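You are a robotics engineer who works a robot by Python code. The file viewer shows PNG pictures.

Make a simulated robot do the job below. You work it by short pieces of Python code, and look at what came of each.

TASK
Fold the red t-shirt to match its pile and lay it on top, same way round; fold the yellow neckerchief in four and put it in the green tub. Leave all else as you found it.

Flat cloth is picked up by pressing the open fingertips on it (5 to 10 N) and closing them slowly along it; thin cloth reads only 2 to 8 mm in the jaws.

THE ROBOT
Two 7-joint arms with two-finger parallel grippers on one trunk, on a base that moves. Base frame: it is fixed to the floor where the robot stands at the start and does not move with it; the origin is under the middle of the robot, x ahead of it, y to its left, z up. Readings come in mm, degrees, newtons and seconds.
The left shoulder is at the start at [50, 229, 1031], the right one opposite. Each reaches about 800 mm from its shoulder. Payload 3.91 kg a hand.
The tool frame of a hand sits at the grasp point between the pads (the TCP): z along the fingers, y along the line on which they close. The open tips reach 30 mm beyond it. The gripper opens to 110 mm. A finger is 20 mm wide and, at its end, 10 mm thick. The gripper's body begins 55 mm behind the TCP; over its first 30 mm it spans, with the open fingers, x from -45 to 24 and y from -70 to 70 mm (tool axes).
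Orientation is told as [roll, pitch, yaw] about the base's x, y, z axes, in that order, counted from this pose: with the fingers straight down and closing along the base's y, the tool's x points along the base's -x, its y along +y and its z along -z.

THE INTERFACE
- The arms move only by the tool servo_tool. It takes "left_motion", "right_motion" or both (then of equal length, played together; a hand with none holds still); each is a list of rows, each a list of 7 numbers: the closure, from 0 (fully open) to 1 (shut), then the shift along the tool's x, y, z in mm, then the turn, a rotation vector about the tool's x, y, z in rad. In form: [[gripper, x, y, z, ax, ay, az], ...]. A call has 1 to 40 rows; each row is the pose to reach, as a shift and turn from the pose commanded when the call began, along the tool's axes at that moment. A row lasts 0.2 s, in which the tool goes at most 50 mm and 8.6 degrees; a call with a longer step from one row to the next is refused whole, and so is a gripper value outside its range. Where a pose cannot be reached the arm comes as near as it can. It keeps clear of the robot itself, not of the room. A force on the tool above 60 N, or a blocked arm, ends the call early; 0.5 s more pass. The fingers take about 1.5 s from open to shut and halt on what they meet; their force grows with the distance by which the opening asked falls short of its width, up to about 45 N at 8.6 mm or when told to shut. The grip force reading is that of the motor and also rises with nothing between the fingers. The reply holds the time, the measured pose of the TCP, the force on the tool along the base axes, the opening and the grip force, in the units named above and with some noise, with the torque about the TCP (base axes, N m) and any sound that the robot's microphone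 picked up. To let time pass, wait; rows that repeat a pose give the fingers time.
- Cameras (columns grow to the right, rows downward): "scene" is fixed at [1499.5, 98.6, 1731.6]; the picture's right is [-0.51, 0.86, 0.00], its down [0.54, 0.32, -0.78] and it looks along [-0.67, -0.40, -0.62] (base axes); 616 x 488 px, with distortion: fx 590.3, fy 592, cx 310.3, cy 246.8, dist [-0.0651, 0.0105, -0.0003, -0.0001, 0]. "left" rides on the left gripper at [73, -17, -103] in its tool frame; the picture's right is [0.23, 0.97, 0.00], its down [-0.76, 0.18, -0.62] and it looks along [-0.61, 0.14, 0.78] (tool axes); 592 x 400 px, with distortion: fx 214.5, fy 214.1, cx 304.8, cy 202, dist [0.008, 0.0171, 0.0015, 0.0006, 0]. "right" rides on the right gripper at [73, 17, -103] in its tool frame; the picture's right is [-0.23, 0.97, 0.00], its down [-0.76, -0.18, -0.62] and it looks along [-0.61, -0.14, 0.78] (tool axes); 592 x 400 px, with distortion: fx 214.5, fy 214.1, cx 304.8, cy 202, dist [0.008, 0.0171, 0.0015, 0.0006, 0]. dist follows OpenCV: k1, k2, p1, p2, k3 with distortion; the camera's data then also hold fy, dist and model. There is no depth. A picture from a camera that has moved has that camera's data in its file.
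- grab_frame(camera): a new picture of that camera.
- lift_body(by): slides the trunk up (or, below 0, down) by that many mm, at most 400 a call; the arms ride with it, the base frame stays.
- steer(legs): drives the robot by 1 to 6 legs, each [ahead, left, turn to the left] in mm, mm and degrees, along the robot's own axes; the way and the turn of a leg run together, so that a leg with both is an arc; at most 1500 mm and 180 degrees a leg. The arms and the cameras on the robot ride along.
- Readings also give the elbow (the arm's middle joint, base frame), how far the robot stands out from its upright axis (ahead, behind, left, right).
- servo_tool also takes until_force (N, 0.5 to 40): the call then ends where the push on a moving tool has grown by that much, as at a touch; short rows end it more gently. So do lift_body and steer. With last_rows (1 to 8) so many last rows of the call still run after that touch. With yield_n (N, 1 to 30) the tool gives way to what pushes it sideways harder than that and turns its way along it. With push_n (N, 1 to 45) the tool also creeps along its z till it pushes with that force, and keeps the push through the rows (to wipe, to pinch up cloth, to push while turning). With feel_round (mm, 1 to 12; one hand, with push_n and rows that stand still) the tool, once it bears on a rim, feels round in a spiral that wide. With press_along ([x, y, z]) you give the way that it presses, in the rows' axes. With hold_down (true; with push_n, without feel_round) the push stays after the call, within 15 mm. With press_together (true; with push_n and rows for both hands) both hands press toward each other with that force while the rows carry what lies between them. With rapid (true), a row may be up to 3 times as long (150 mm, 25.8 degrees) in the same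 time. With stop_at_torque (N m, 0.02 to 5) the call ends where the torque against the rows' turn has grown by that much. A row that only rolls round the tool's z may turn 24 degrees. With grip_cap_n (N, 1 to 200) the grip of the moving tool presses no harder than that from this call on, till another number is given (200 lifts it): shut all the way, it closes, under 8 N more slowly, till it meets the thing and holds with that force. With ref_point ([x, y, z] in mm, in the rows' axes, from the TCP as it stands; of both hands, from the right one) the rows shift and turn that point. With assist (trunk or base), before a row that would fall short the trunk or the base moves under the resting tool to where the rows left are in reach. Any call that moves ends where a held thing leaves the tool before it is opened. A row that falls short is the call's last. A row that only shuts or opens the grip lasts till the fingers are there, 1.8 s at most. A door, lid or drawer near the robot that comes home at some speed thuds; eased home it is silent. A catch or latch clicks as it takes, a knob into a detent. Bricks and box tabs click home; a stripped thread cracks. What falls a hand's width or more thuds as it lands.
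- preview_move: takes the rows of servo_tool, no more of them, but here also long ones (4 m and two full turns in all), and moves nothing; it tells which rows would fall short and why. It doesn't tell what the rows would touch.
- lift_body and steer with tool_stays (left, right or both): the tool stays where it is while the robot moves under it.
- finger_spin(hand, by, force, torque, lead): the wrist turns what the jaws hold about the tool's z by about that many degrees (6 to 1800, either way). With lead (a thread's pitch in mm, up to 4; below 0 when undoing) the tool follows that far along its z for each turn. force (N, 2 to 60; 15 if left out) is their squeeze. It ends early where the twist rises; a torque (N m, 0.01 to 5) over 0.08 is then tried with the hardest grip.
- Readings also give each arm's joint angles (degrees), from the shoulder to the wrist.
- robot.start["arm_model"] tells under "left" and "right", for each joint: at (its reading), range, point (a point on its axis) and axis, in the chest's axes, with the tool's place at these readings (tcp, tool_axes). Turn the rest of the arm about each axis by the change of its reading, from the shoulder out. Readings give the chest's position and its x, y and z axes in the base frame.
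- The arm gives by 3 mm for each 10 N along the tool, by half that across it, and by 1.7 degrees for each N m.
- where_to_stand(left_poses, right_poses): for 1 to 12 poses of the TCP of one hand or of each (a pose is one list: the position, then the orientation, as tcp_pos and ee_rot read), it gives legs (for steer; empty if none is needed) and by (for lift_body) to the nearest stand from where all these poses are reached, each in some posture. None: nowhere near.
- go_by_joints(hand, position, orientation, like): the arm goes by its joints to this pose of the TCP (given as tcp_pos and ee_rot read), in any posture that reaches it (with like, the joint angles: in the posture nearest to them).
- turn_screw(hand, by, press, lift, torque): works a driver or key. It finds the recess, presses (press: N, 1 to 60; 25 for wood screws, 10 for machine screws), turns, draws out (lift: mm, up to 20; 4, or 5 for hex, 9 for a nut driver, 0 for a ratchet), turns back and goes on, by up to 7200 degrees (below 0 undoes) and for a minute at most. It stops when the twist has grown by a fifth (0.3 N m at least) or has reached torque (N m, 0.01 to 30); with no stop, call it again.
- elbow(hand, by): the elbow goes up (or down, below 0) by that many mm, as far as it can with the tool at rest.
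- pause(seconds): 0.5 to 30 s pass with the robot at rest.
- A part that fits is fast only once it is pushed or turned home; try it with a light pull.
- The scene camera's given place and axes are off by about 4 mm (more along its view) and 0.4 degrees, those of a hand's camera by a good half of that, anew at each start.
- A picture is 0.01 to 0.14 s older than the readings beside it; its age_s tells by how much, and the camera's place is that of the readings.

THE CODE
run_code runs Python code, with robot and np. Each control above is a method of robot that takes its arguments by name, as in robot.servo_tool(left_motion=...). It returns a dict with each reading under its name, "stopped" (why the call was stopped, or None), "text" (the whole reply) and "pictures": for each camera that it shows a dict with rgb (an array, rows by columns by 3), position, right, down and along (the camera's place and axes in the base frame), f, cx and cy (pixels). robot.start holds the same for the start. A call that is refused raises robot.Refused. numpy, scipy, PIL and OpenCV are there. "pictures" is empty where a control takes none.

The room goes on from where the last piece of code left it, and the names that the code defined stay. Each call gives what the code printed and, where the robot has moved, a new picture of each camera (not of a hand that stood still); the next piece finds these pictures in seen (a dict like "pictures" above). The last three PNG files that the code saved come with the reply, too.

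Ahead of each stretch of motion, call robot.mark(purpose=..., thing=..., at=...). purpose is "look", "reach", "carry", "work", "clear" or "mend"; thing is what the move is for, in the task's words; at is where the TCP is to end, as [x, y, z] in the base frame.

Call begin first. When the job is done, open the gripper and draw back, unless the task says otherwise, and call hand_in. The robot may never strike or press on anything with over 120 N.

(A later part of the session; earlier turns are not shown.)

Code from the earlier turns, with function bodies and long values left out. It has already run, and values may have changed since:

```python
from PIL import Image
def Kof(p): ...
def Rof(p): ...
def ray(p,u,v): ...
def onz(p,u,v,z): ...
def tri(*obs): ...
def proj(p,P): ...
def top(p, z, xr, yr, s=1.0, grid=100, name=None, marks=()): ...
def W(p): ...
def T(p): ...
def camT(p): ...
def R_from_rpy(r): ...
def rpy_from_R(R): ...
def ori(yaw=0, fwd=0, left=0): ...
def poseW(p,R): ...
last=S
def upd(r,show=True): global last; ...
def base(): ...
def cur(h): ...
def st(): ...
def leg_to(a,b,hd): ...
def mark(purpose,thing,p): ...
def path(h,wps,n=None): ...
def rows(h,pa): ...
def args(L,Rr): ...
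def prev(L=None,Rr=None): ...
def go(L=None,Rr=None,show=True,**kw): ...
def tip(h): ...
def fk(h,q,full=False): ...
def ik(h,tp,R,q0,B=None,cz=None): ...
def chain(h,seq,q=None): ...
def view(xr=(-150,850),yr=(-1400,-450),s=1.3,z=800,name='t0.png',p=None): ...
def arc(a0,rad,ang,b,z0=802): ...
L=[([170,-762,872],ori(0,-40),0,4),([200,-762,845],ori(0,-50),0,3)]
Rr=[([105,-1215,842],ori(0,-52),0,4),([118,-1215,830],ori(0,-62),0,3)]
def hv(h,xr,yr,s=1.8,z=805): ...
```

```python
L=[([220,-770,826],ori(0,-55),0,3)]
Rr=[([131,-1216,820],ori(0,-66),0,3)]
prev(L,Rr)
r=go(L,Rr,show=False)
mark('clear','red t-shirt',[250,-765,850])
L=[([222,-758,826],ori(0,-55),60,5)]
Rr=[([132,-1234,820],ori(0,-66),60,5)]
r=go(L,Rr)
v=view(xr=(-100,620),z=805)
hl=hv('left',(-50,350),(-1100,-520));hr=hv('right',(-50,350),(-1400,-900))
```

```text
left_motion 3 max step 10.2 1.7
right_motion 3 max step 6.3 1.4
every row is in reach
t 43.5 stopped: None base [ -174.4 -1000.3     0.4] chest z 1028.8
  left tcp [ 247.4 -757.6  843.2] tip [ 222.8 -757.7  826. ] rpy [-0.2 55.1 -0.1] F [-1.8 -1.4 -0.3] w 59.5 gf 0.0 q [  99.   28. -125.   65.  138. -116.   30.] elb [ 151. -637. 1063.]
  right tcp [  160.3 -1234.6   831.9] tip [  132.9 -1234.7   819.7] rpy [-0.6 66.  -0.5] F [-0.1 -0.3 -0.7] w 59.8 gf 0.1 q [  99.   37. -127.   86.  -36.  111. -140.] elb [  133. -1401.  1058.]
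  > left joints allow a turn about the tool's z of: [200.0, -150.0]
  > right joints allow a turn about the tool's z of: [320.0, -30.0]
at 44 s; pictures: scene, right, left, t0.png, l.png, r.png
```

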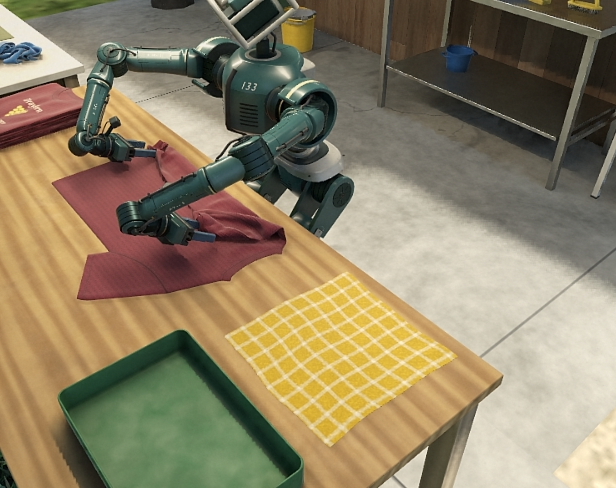

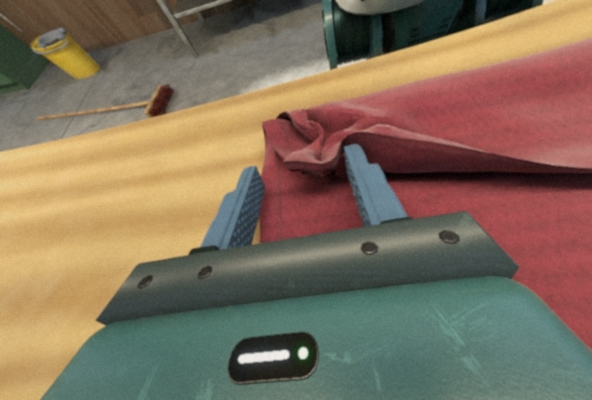

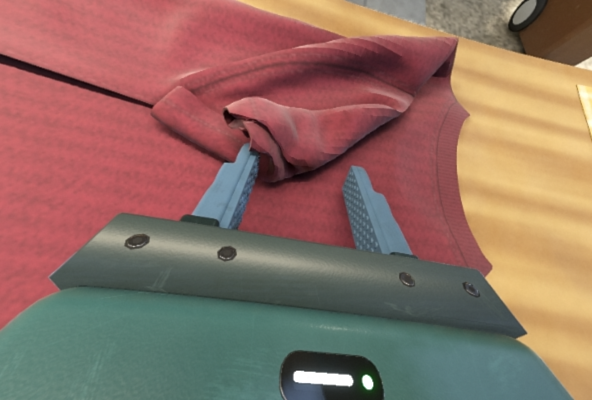

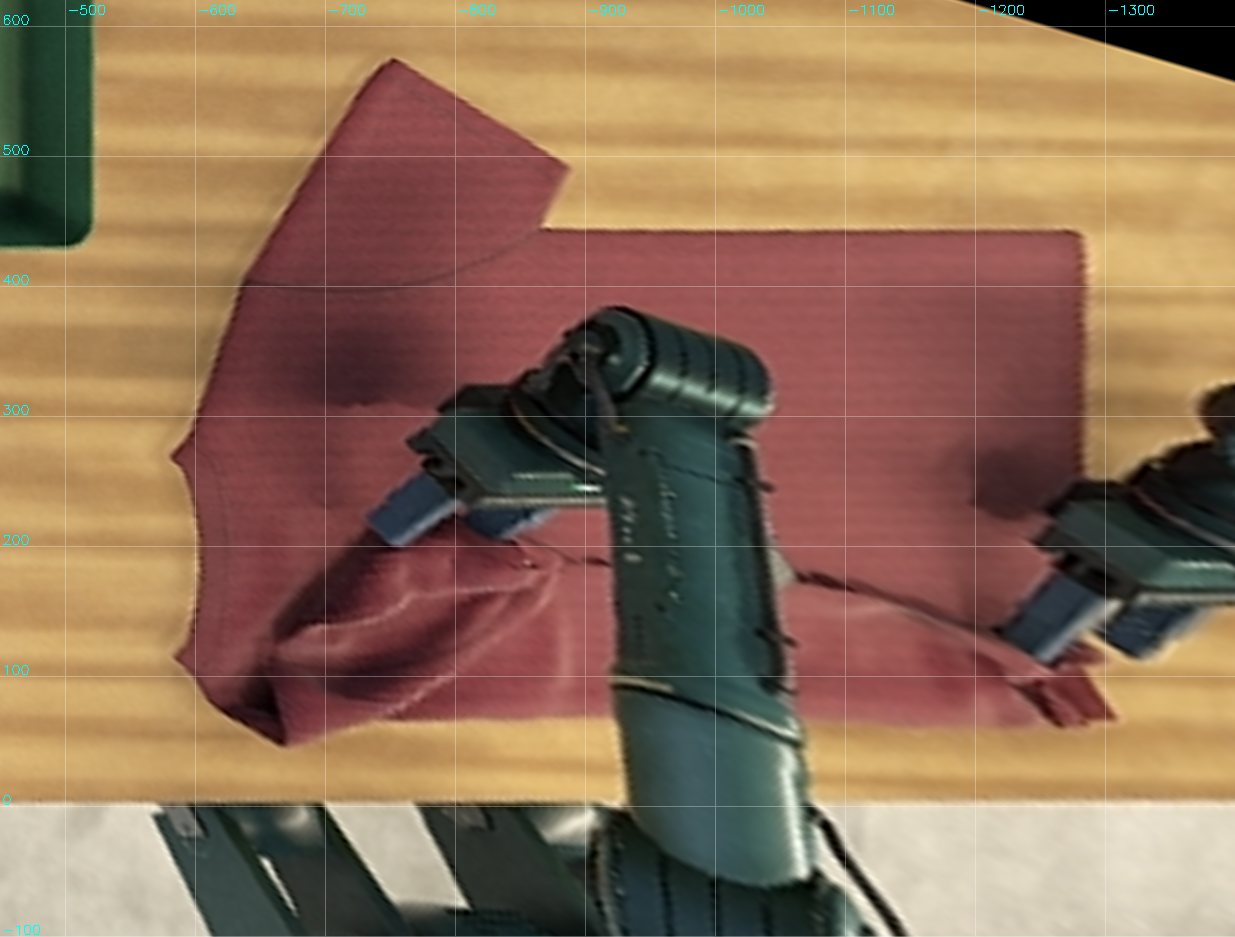

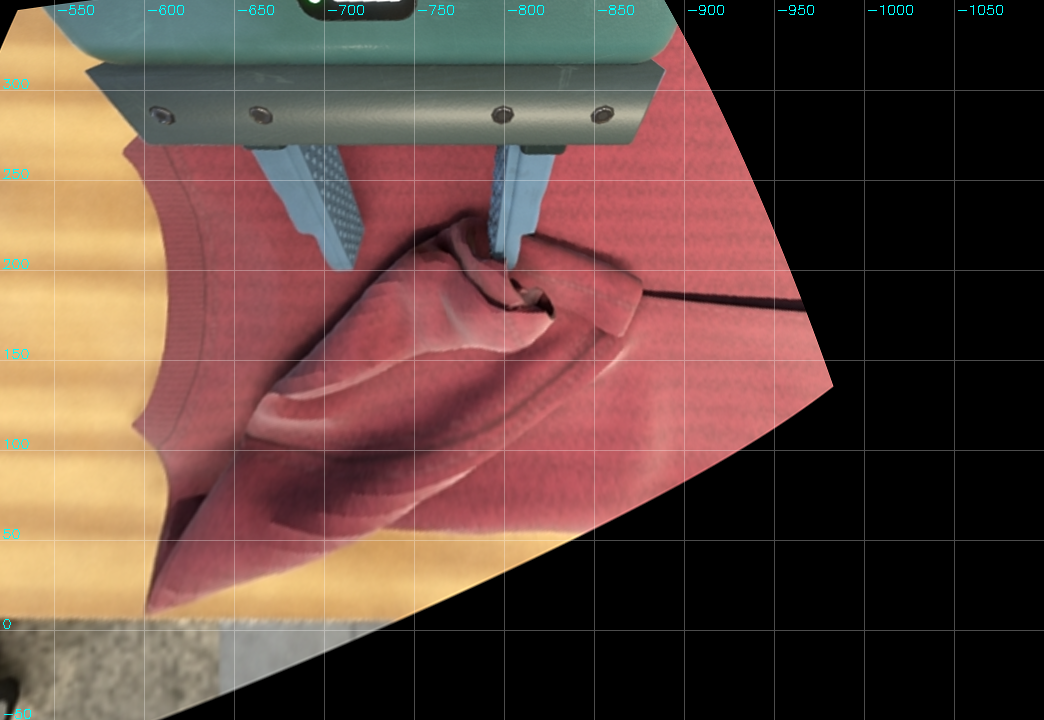

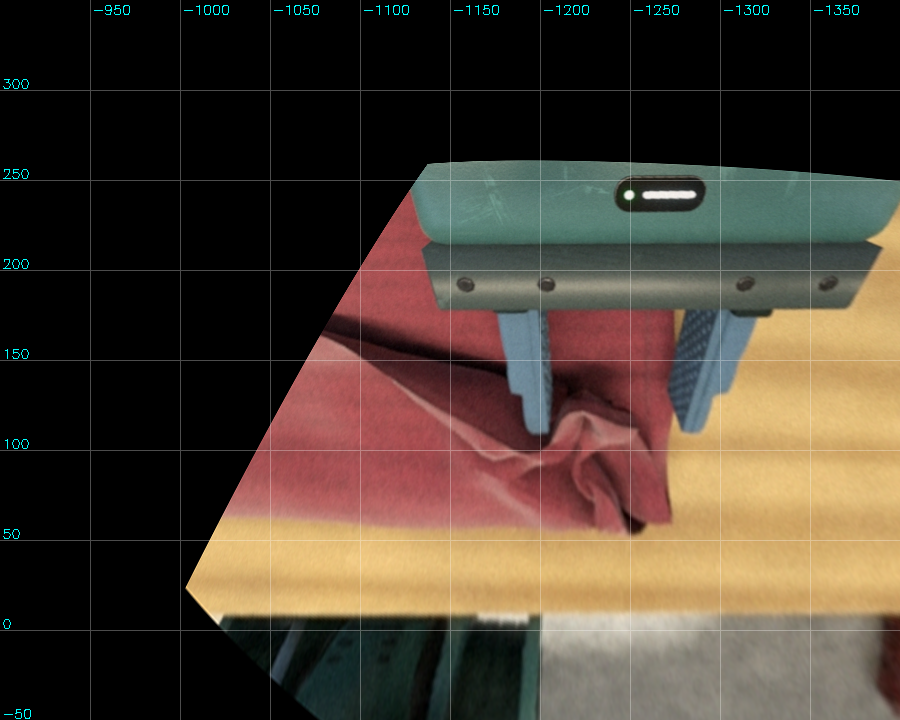

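```python
mark('clear','red t-shirt',[300,-765,930])
L=[([250,-758,842],ori(0,-45),60,3),([290,-765,900],ori(0,-18),60,4)]
Rr=[([170,-1234,835],ori(0,-55),60,3),([220,-1234,890],ori(0,-25),60,4)]
r=go(L,Rr)
v=view(xr=(-100,620),z=805)
hl=hv('left',(-50,350),(-1100,-520));hr=hv('right',(-50,350),(-1400,-900))
```

```text
t 45.5 stopped: None base [ -174.4 -1000.3     0.4] chest z 1029.2
  left tcp [ 298.6 -765.4  928. ] tip [ 289.4 -765.3  899.5] rpy [-0.1 17.9 -0.5] F [-0.6 -0.6 -0.1] w 59.5 gf 0.1 q [ 119.   35. -122.   81.  126.  -96.   36.] elb [ 106. -604. 1147.]
  right tcp [  232.4 -1234.4   917.1] tip [  219.7 -1234.3   889.9] rpy [ 0.3 24.9  0. ] F [ 0.2 -0.2 -0.3] w 59.8 gf 0.0 q [ 120.   43. -122.   95.  -52.   97. -136.] elb [   87. -1428.  1139.]
  > left joints allow a turn about the tool's z of: [210.0, -140.0]
  > right joints allow a turn about the tool's z of: [320.0, -40.0]
at 45 s; pictures: scene, right, left, t0.png, l.png, r.png
```

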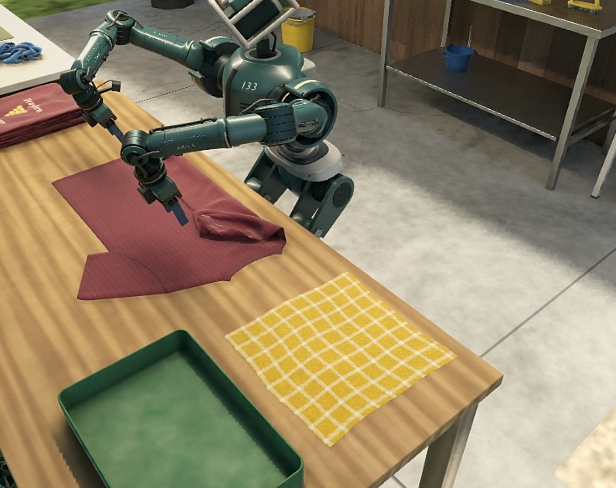

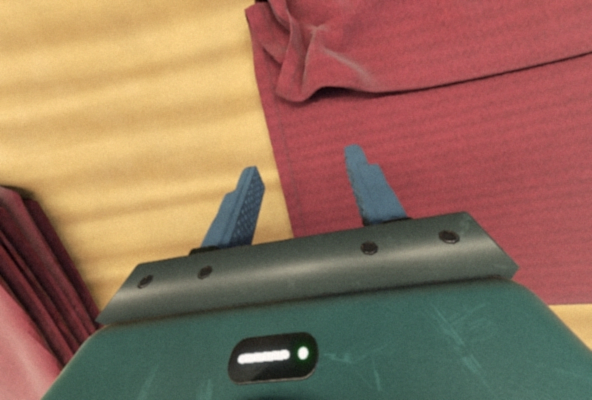

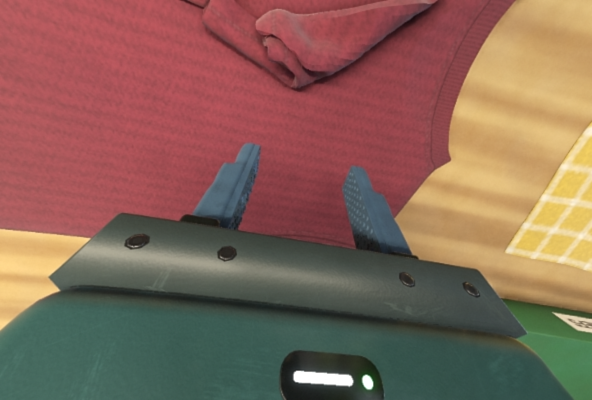

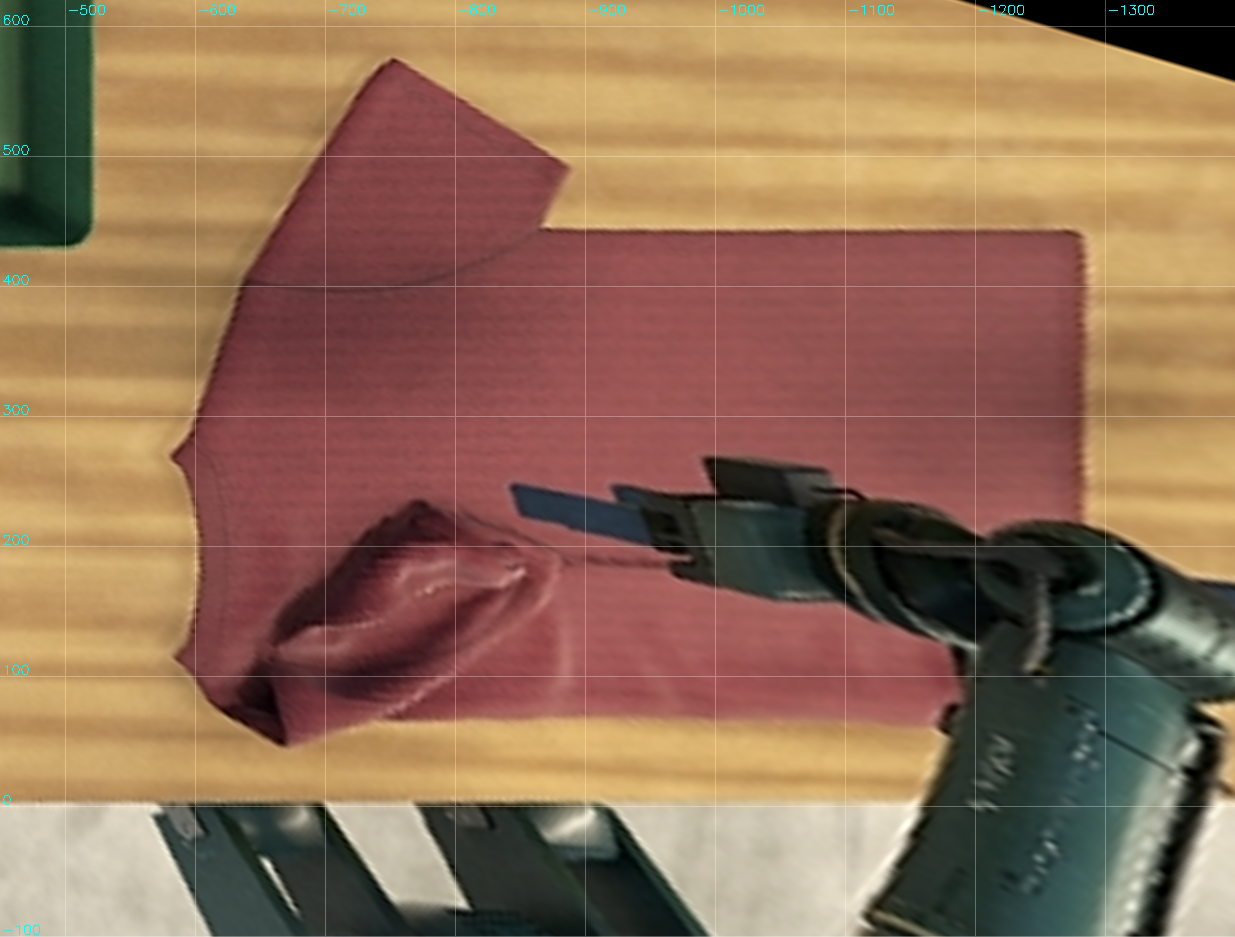

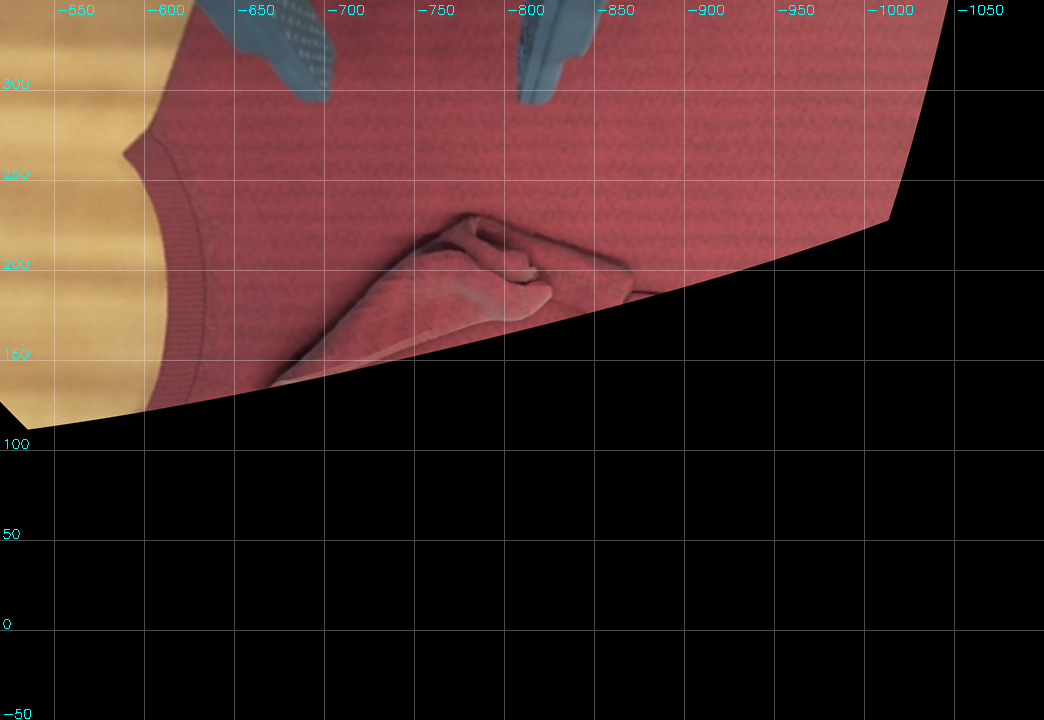

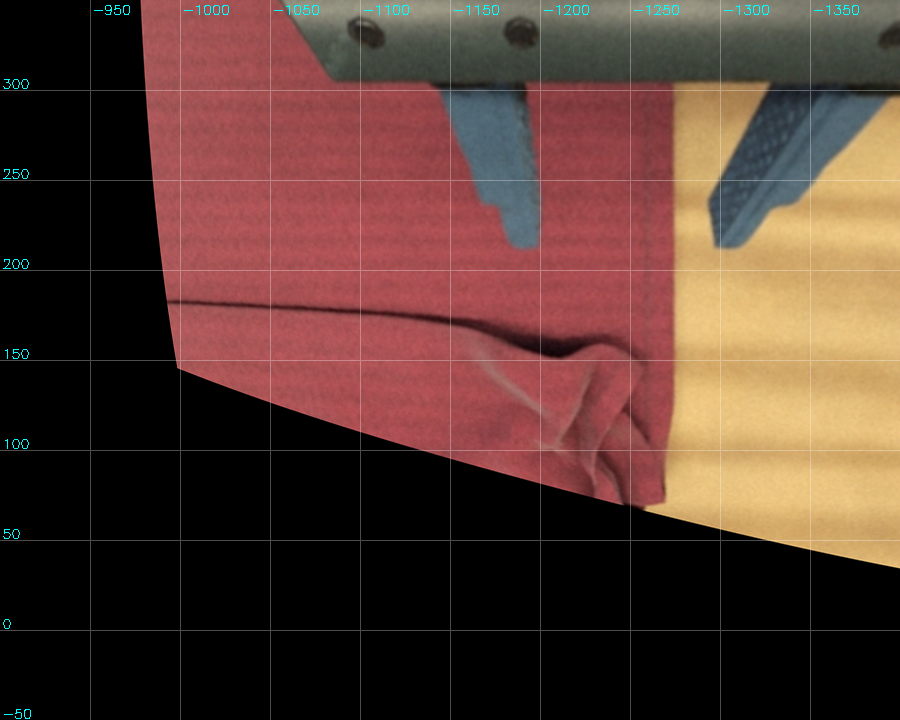

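```python
Image.fromarray(v['rgb'][180:290,170:310]).resize((1400,1100),Image.BICUBIC).save('s.png')
Image.fromarray(hl['rgb'][0:120,180:460]).resize((1400,600),Image.BICUBIC).save('l.png')
def tri2(*o): return tri(*[(p,*proj(p,P)[0]) for p,P in o])
print(tri2((hl,[187,-826,805]),(v,[180,-852,805])))
print(tri2((hl,[190,-770,805]),(v,[182,-790,805])))
```

```text
(array([ 194.6, -821.9,  828.4]), [0.5, 0.5])
(array([ 193.5, -770.5,  820.9]), [1.1, 1.1])
at 45 s; pictures: s.png, l.png
```

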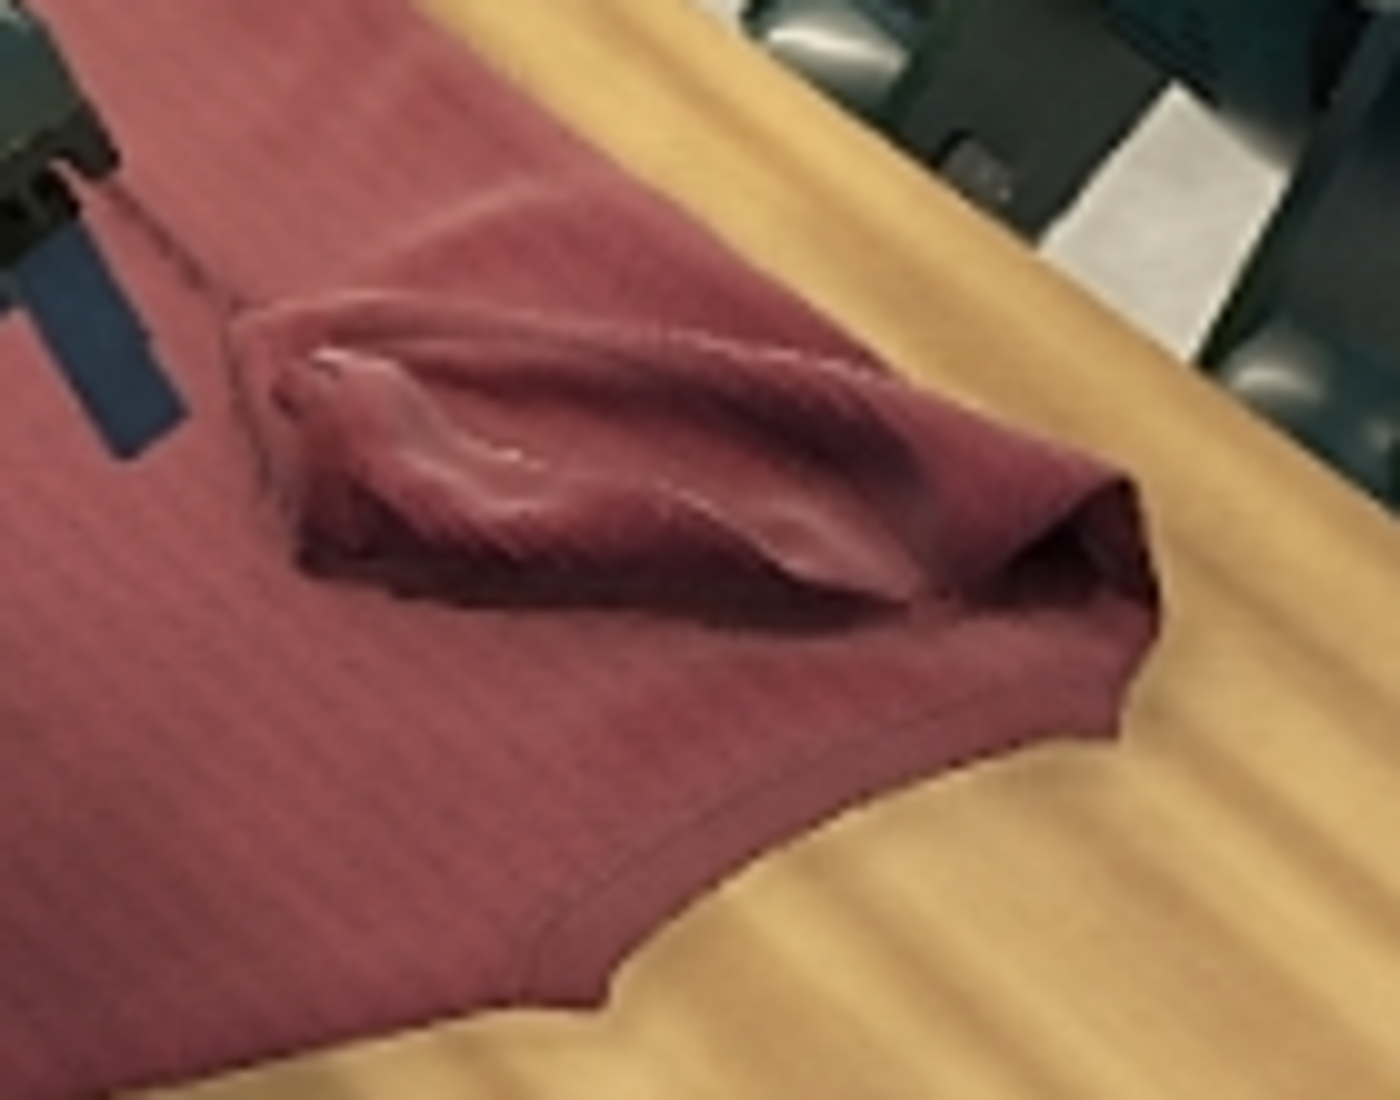

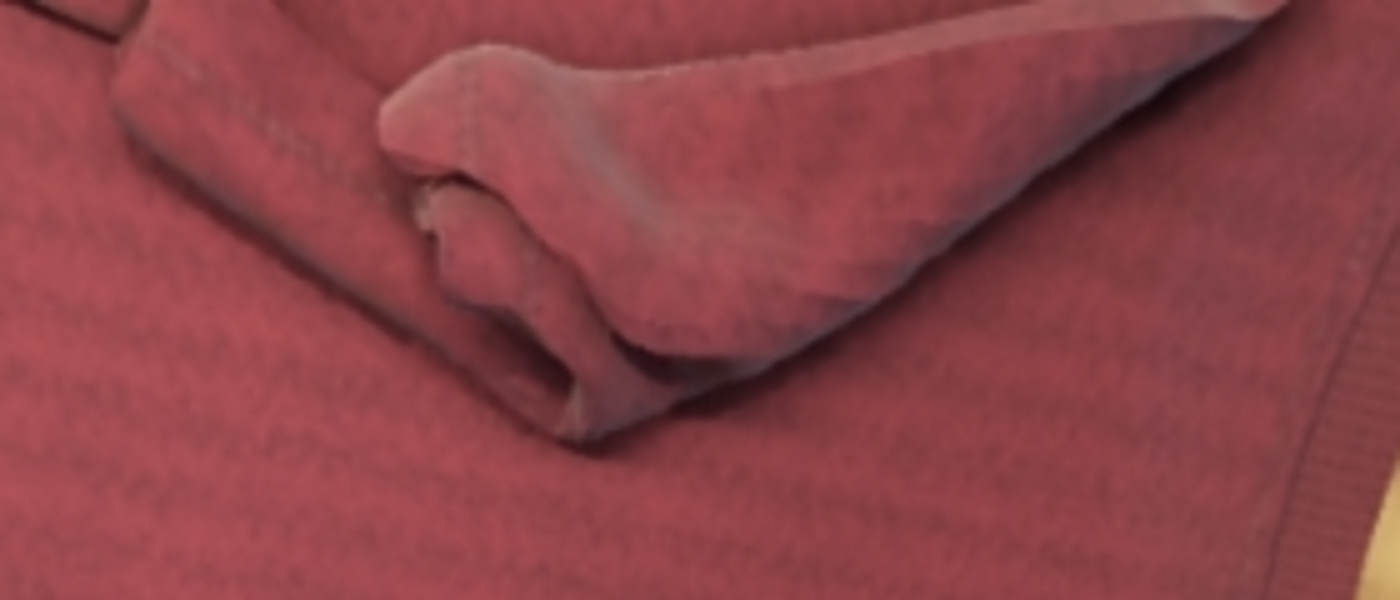

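```python
mark('mend','red t-shirt',[197,-812,846])
L=[([225,-800,880],ori(-55,-4),54,7),([197,-812,848],ori(-75,0),50,3),([197,-812,817],ori(-75,0),50,3)]
prev(L)
r=go(L)
```

```text
left_motion 13 max step 17.7 8.0
every row is in reach
t 48.5 stopped: None base [ -174.4 -1000.3     0.4] chest z 1029.1
  left tcp [ 196.9 -812.3  847.1] tip [ 196.7 -812.3  817.1] rpy [ -0.3   0.  -74.8] F [-0.2 -0.2  0.3] w 50.5 gf 0.0 q [ 115.   48. -118.  123.  100.  -74.   -6.] elb [  73. -549. 1114.]
  right tcp [  232.4 -1234.5   917.6] tip [  219.7 -1234.3   890.4] rpy [ 0.4 25.1  0. ] F [ 0.2  0.1 -0.2] w 59.8 gf 0.0 q [ 120.   43. -122.   95.  -52.   97. -136.] elb [   87. -1428.  1139.]
  > left joints allow a turn about the tool's z of: [160.0, -180.0]
at 49 s; pictures: scene, left
```

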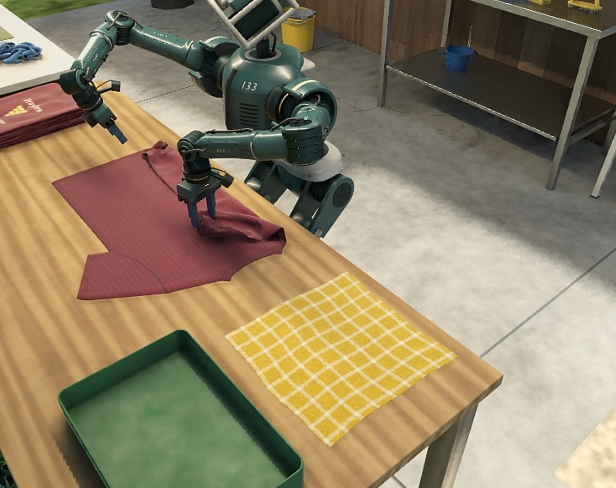

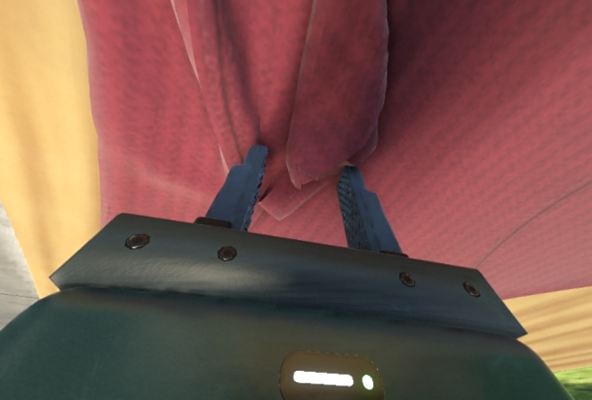

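```python
r=go([([197,-810,816],ori(-75,0),0,5),([197,-810,816],ori(-75,0),0,1)])
if last['left_grip_width']>0.8:
    mark('mend','red t-shirt',[300,-745,855])
    L=[([235,-785,852],ori(-55,-10,-10),0,4),([280,-752,835],ori(-28,-25,-22),0,5)]
    prev(L);r=go(L)
v=view(xr=(-100,620),z=805)
```

```text
t 50.8 stopped: None base [ -174.4 -1000.3     0.4] chest z 1029.1
  left tcp [ 197.3 -809.9  846.5] tip [ 197.3 -809.8  816.5] rpy [  0.1   0.2 -75.1] F [ 0.1 -0.1  0.4] w 3.4 gf 45.0 q [ 115.   49. -118.  123.  100.  -75.   -7.] elb [  71. -549. 1113.]
  right tcp [  232.4 -1234.4   917.6] tip [  219.6 -1234.2   890.4] rpy [ 0.4 25.1  0. ] F [ 0.2  0.1 -0.2] w 59.8 gf 0.1 q [ 120.   43. -122.   95.  -52.   97. -136.] elb [   87. -1428.  1139.]
  > left joints allow a turn about the tool's z of: [160.0, -180.0]
left_motion 9 max step 18.9 6.7
every row is in reach
t 53.4 stopped: None base [ -174.4 -1000.3     0.4] chest z 1029.1
  left tcp [ 291.5 -741.2  859.1] tip [ 279.2 -752.2  834.1] rpy [-31.7  11.1 -31.2] F [-0.8 -0.3 -0.1] w 3.4 gf 45.1 q [ 104.   45. -116.   75.  134.  -92.   -5.] elb [  97. -562. 1077.]
  right tcp [  232.3 -1234.2   917.7] tip [  219.6 -1234.    890.5] rpy [ 0.4 25.1  0. ] F [ 0.   0.  -0.3] w 59.8 gf 0.1 q [ 120.   43. -122.   95.  -52.   97. -136.] elb [   87. -1428.  1139.]
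  > left joints allow a turn about the tool's z of: [170.0, -190.0]
at 54 s; pictures: scene, left, t0.png
```

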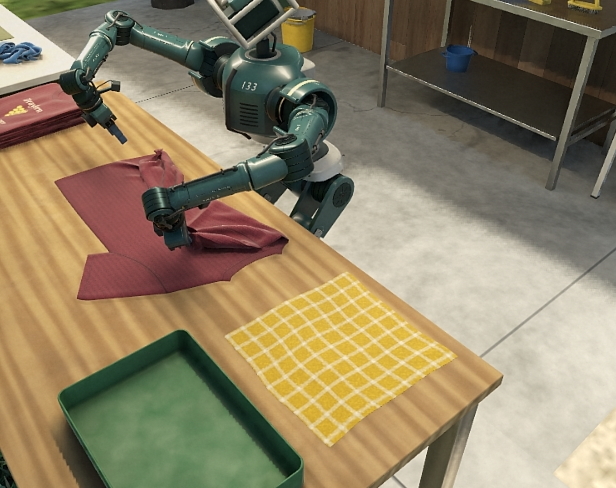

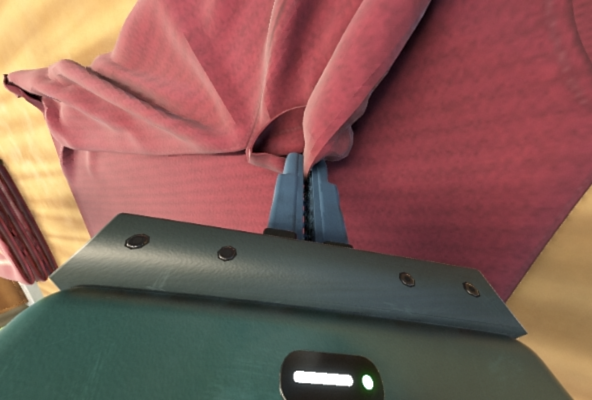

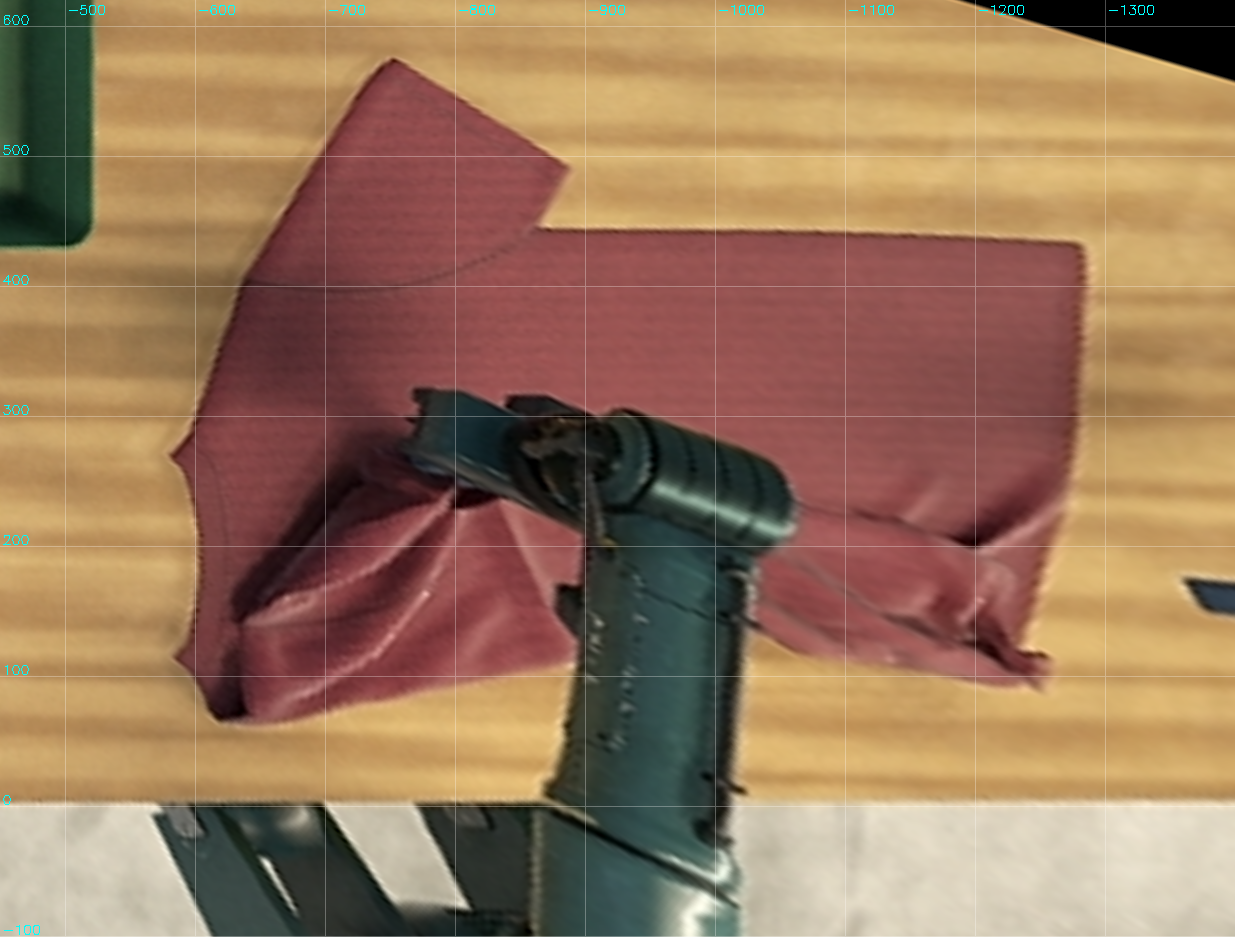

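```python
hl=hv('left',(-50,400),(-1350,-520),s=1.8)
Image.fromarray(hl['rgb'][0:250,0:450]).resize((1800,1000),Image.BICUBIC).save('l2.png')
hr=hv('right',(-50,450),(-1400,-900))
Image.fromarray(hr['rgb']).resize((1480,1000),Image.BICUBIC).save('r.png')
```

```text
at 54 s; pictures: l.png, l2.png, r.png
```

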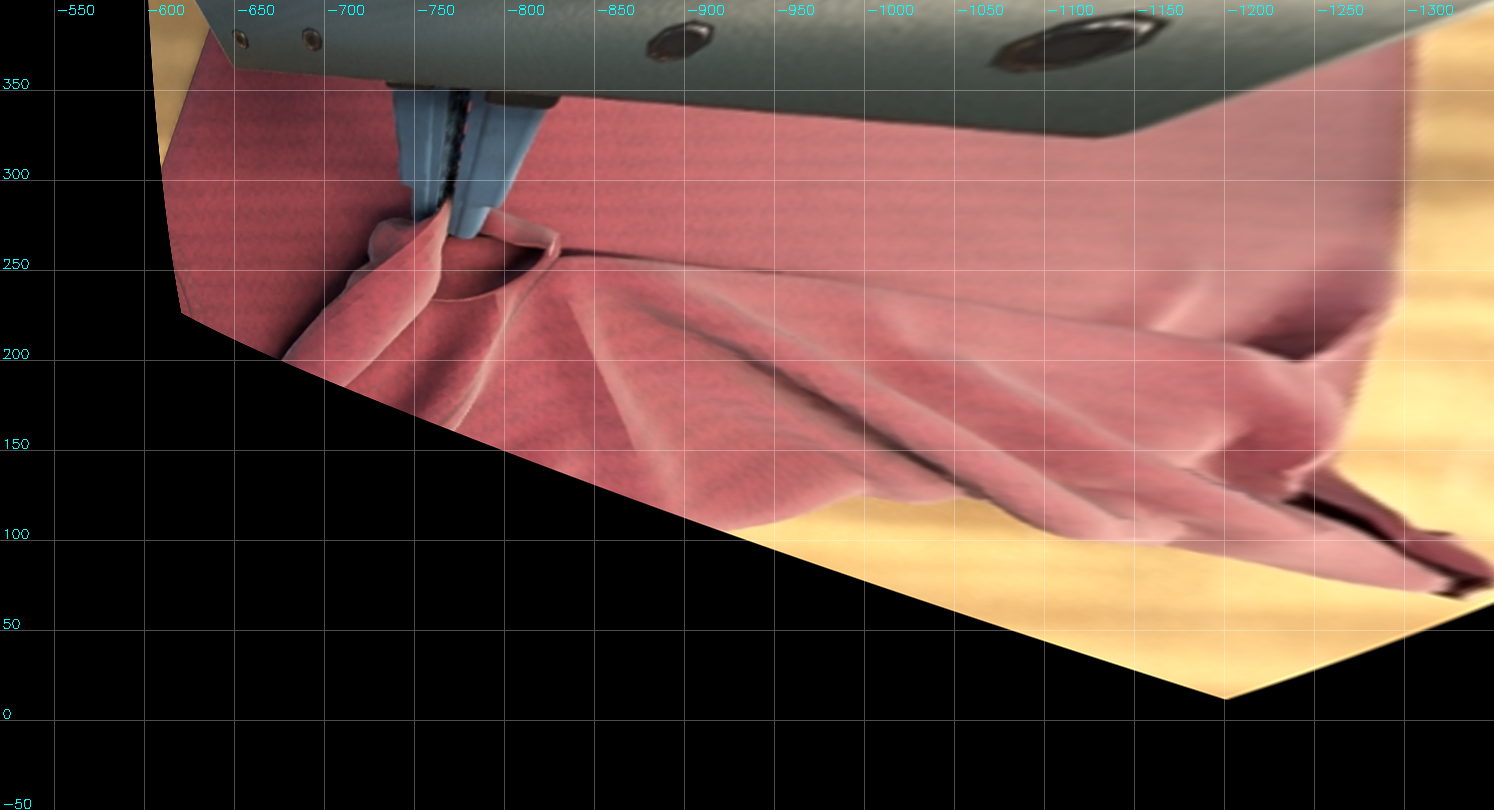

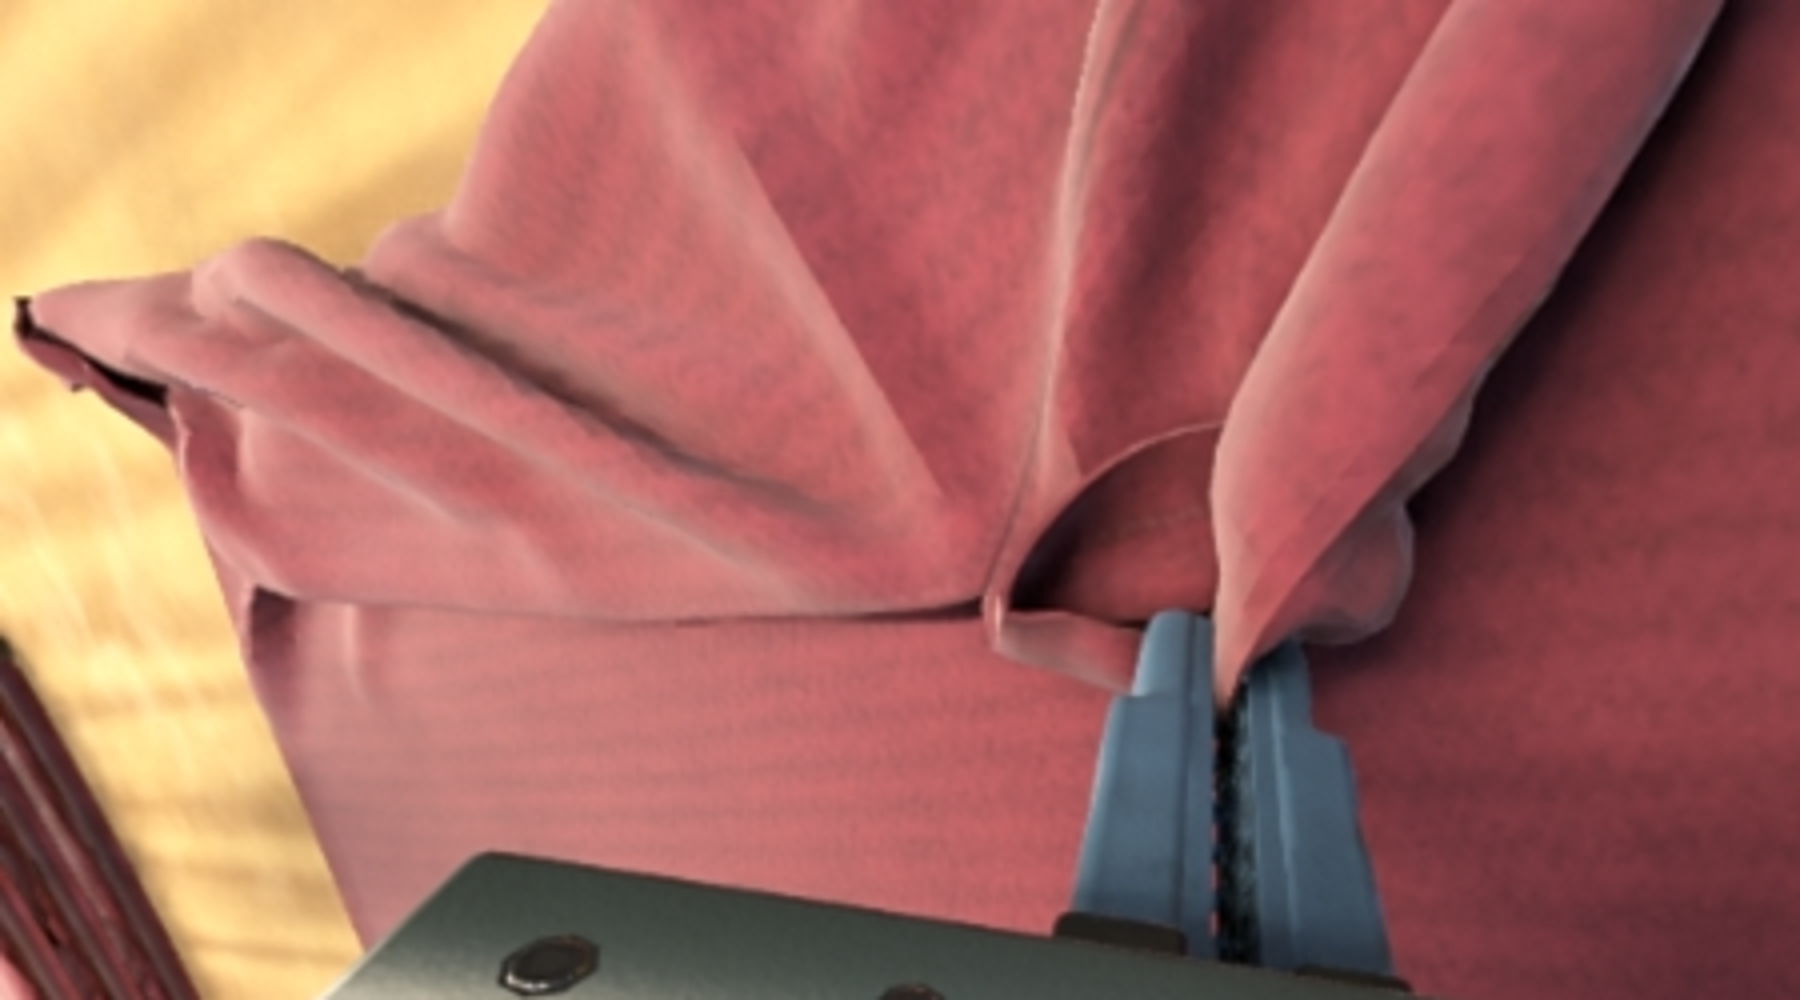

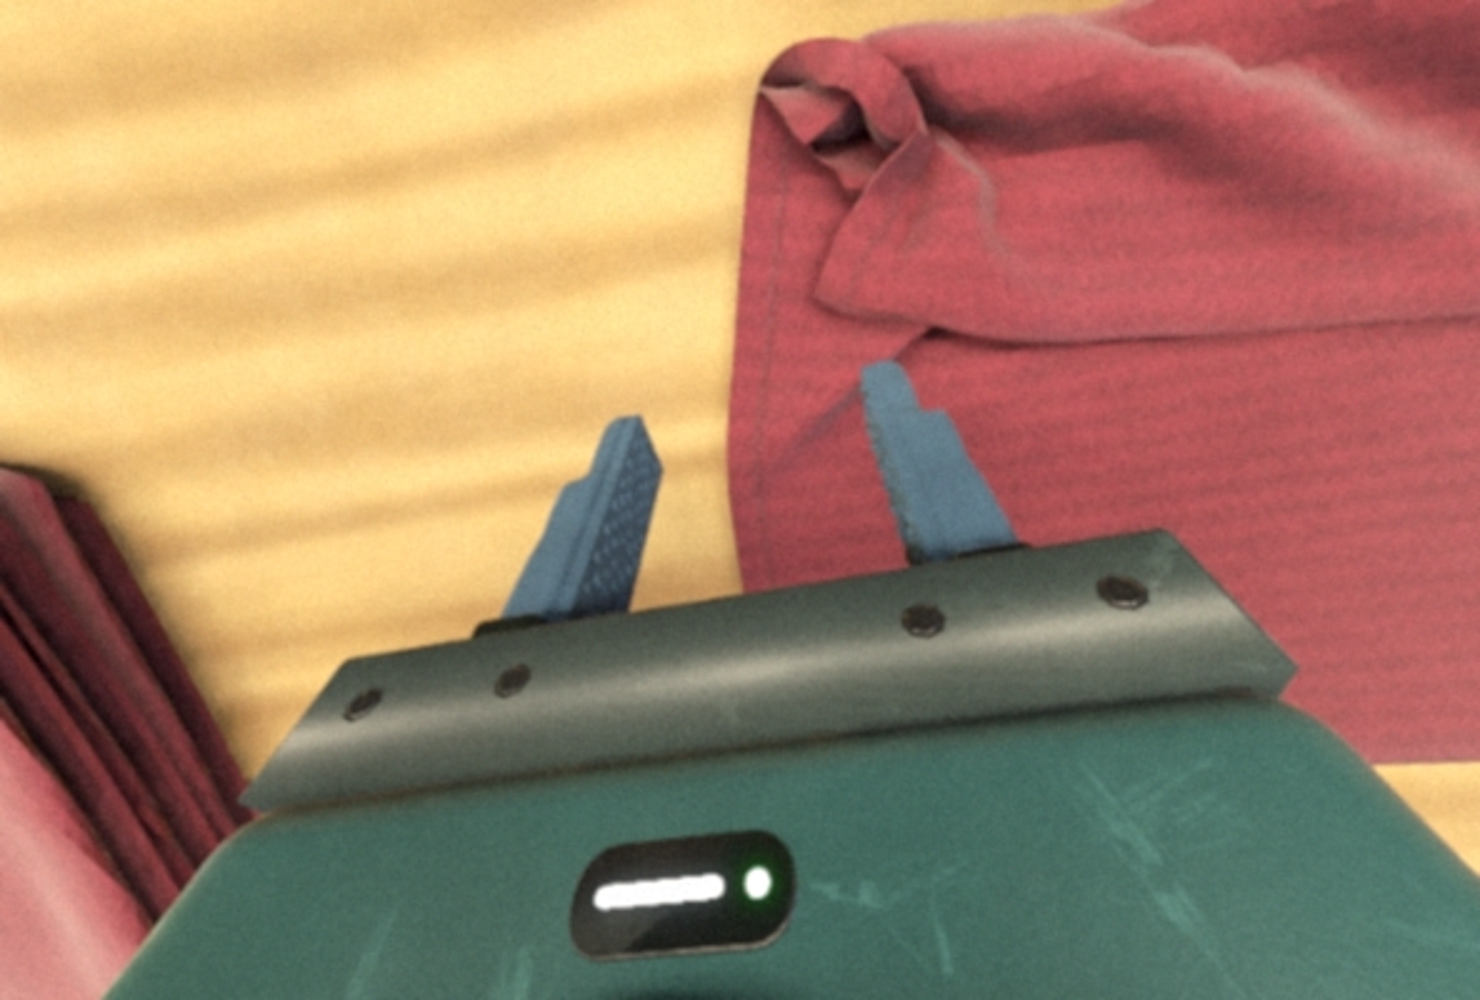

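```python
mark('mend','red t-shirt',cur('left')[0])
r=go([(tip('left'),cur('left')[1],36,4)])
hl=hv('left',(100,400),(-950,-600),s=3,z=820)
Image.fromarray(hl['rgb'][0:250,150:450]).resize((1200,1000),Image.BICUBIC).save('l2.png')
```

```text
t 55.1 stopped: None base [ -174.4 -1000.3     0.4] chest z 1029.1
  left tcp [ 291.9 -740.9  859.4] tip [ 279.6 -751.8  834.3] rpy [-31.6  11.  -31.2] F [-0.6 -0.2  0. ] w 35.6 gf 0.1 q [ 104.   45. -116.   75.  134.  -92.   -5.] elb [  96. -562. 1078.]
  right tcp [  232.7 -1234.2   917.4] tip [  220.  -1234.    890.2] rpy [ 0.4 25.1  0. ] F [ 0.2  0.1 -0.2] w 59.8 gf 0.1 q [ 120.   43. -122.   95.  -52.   97. -136.] elb [   87. -1428.  1139.]
  > left joints allow a turn about the tool's z of: [170.0, -190.0]
at 55 s; pictures: scene, left, l.png, l2.png
```

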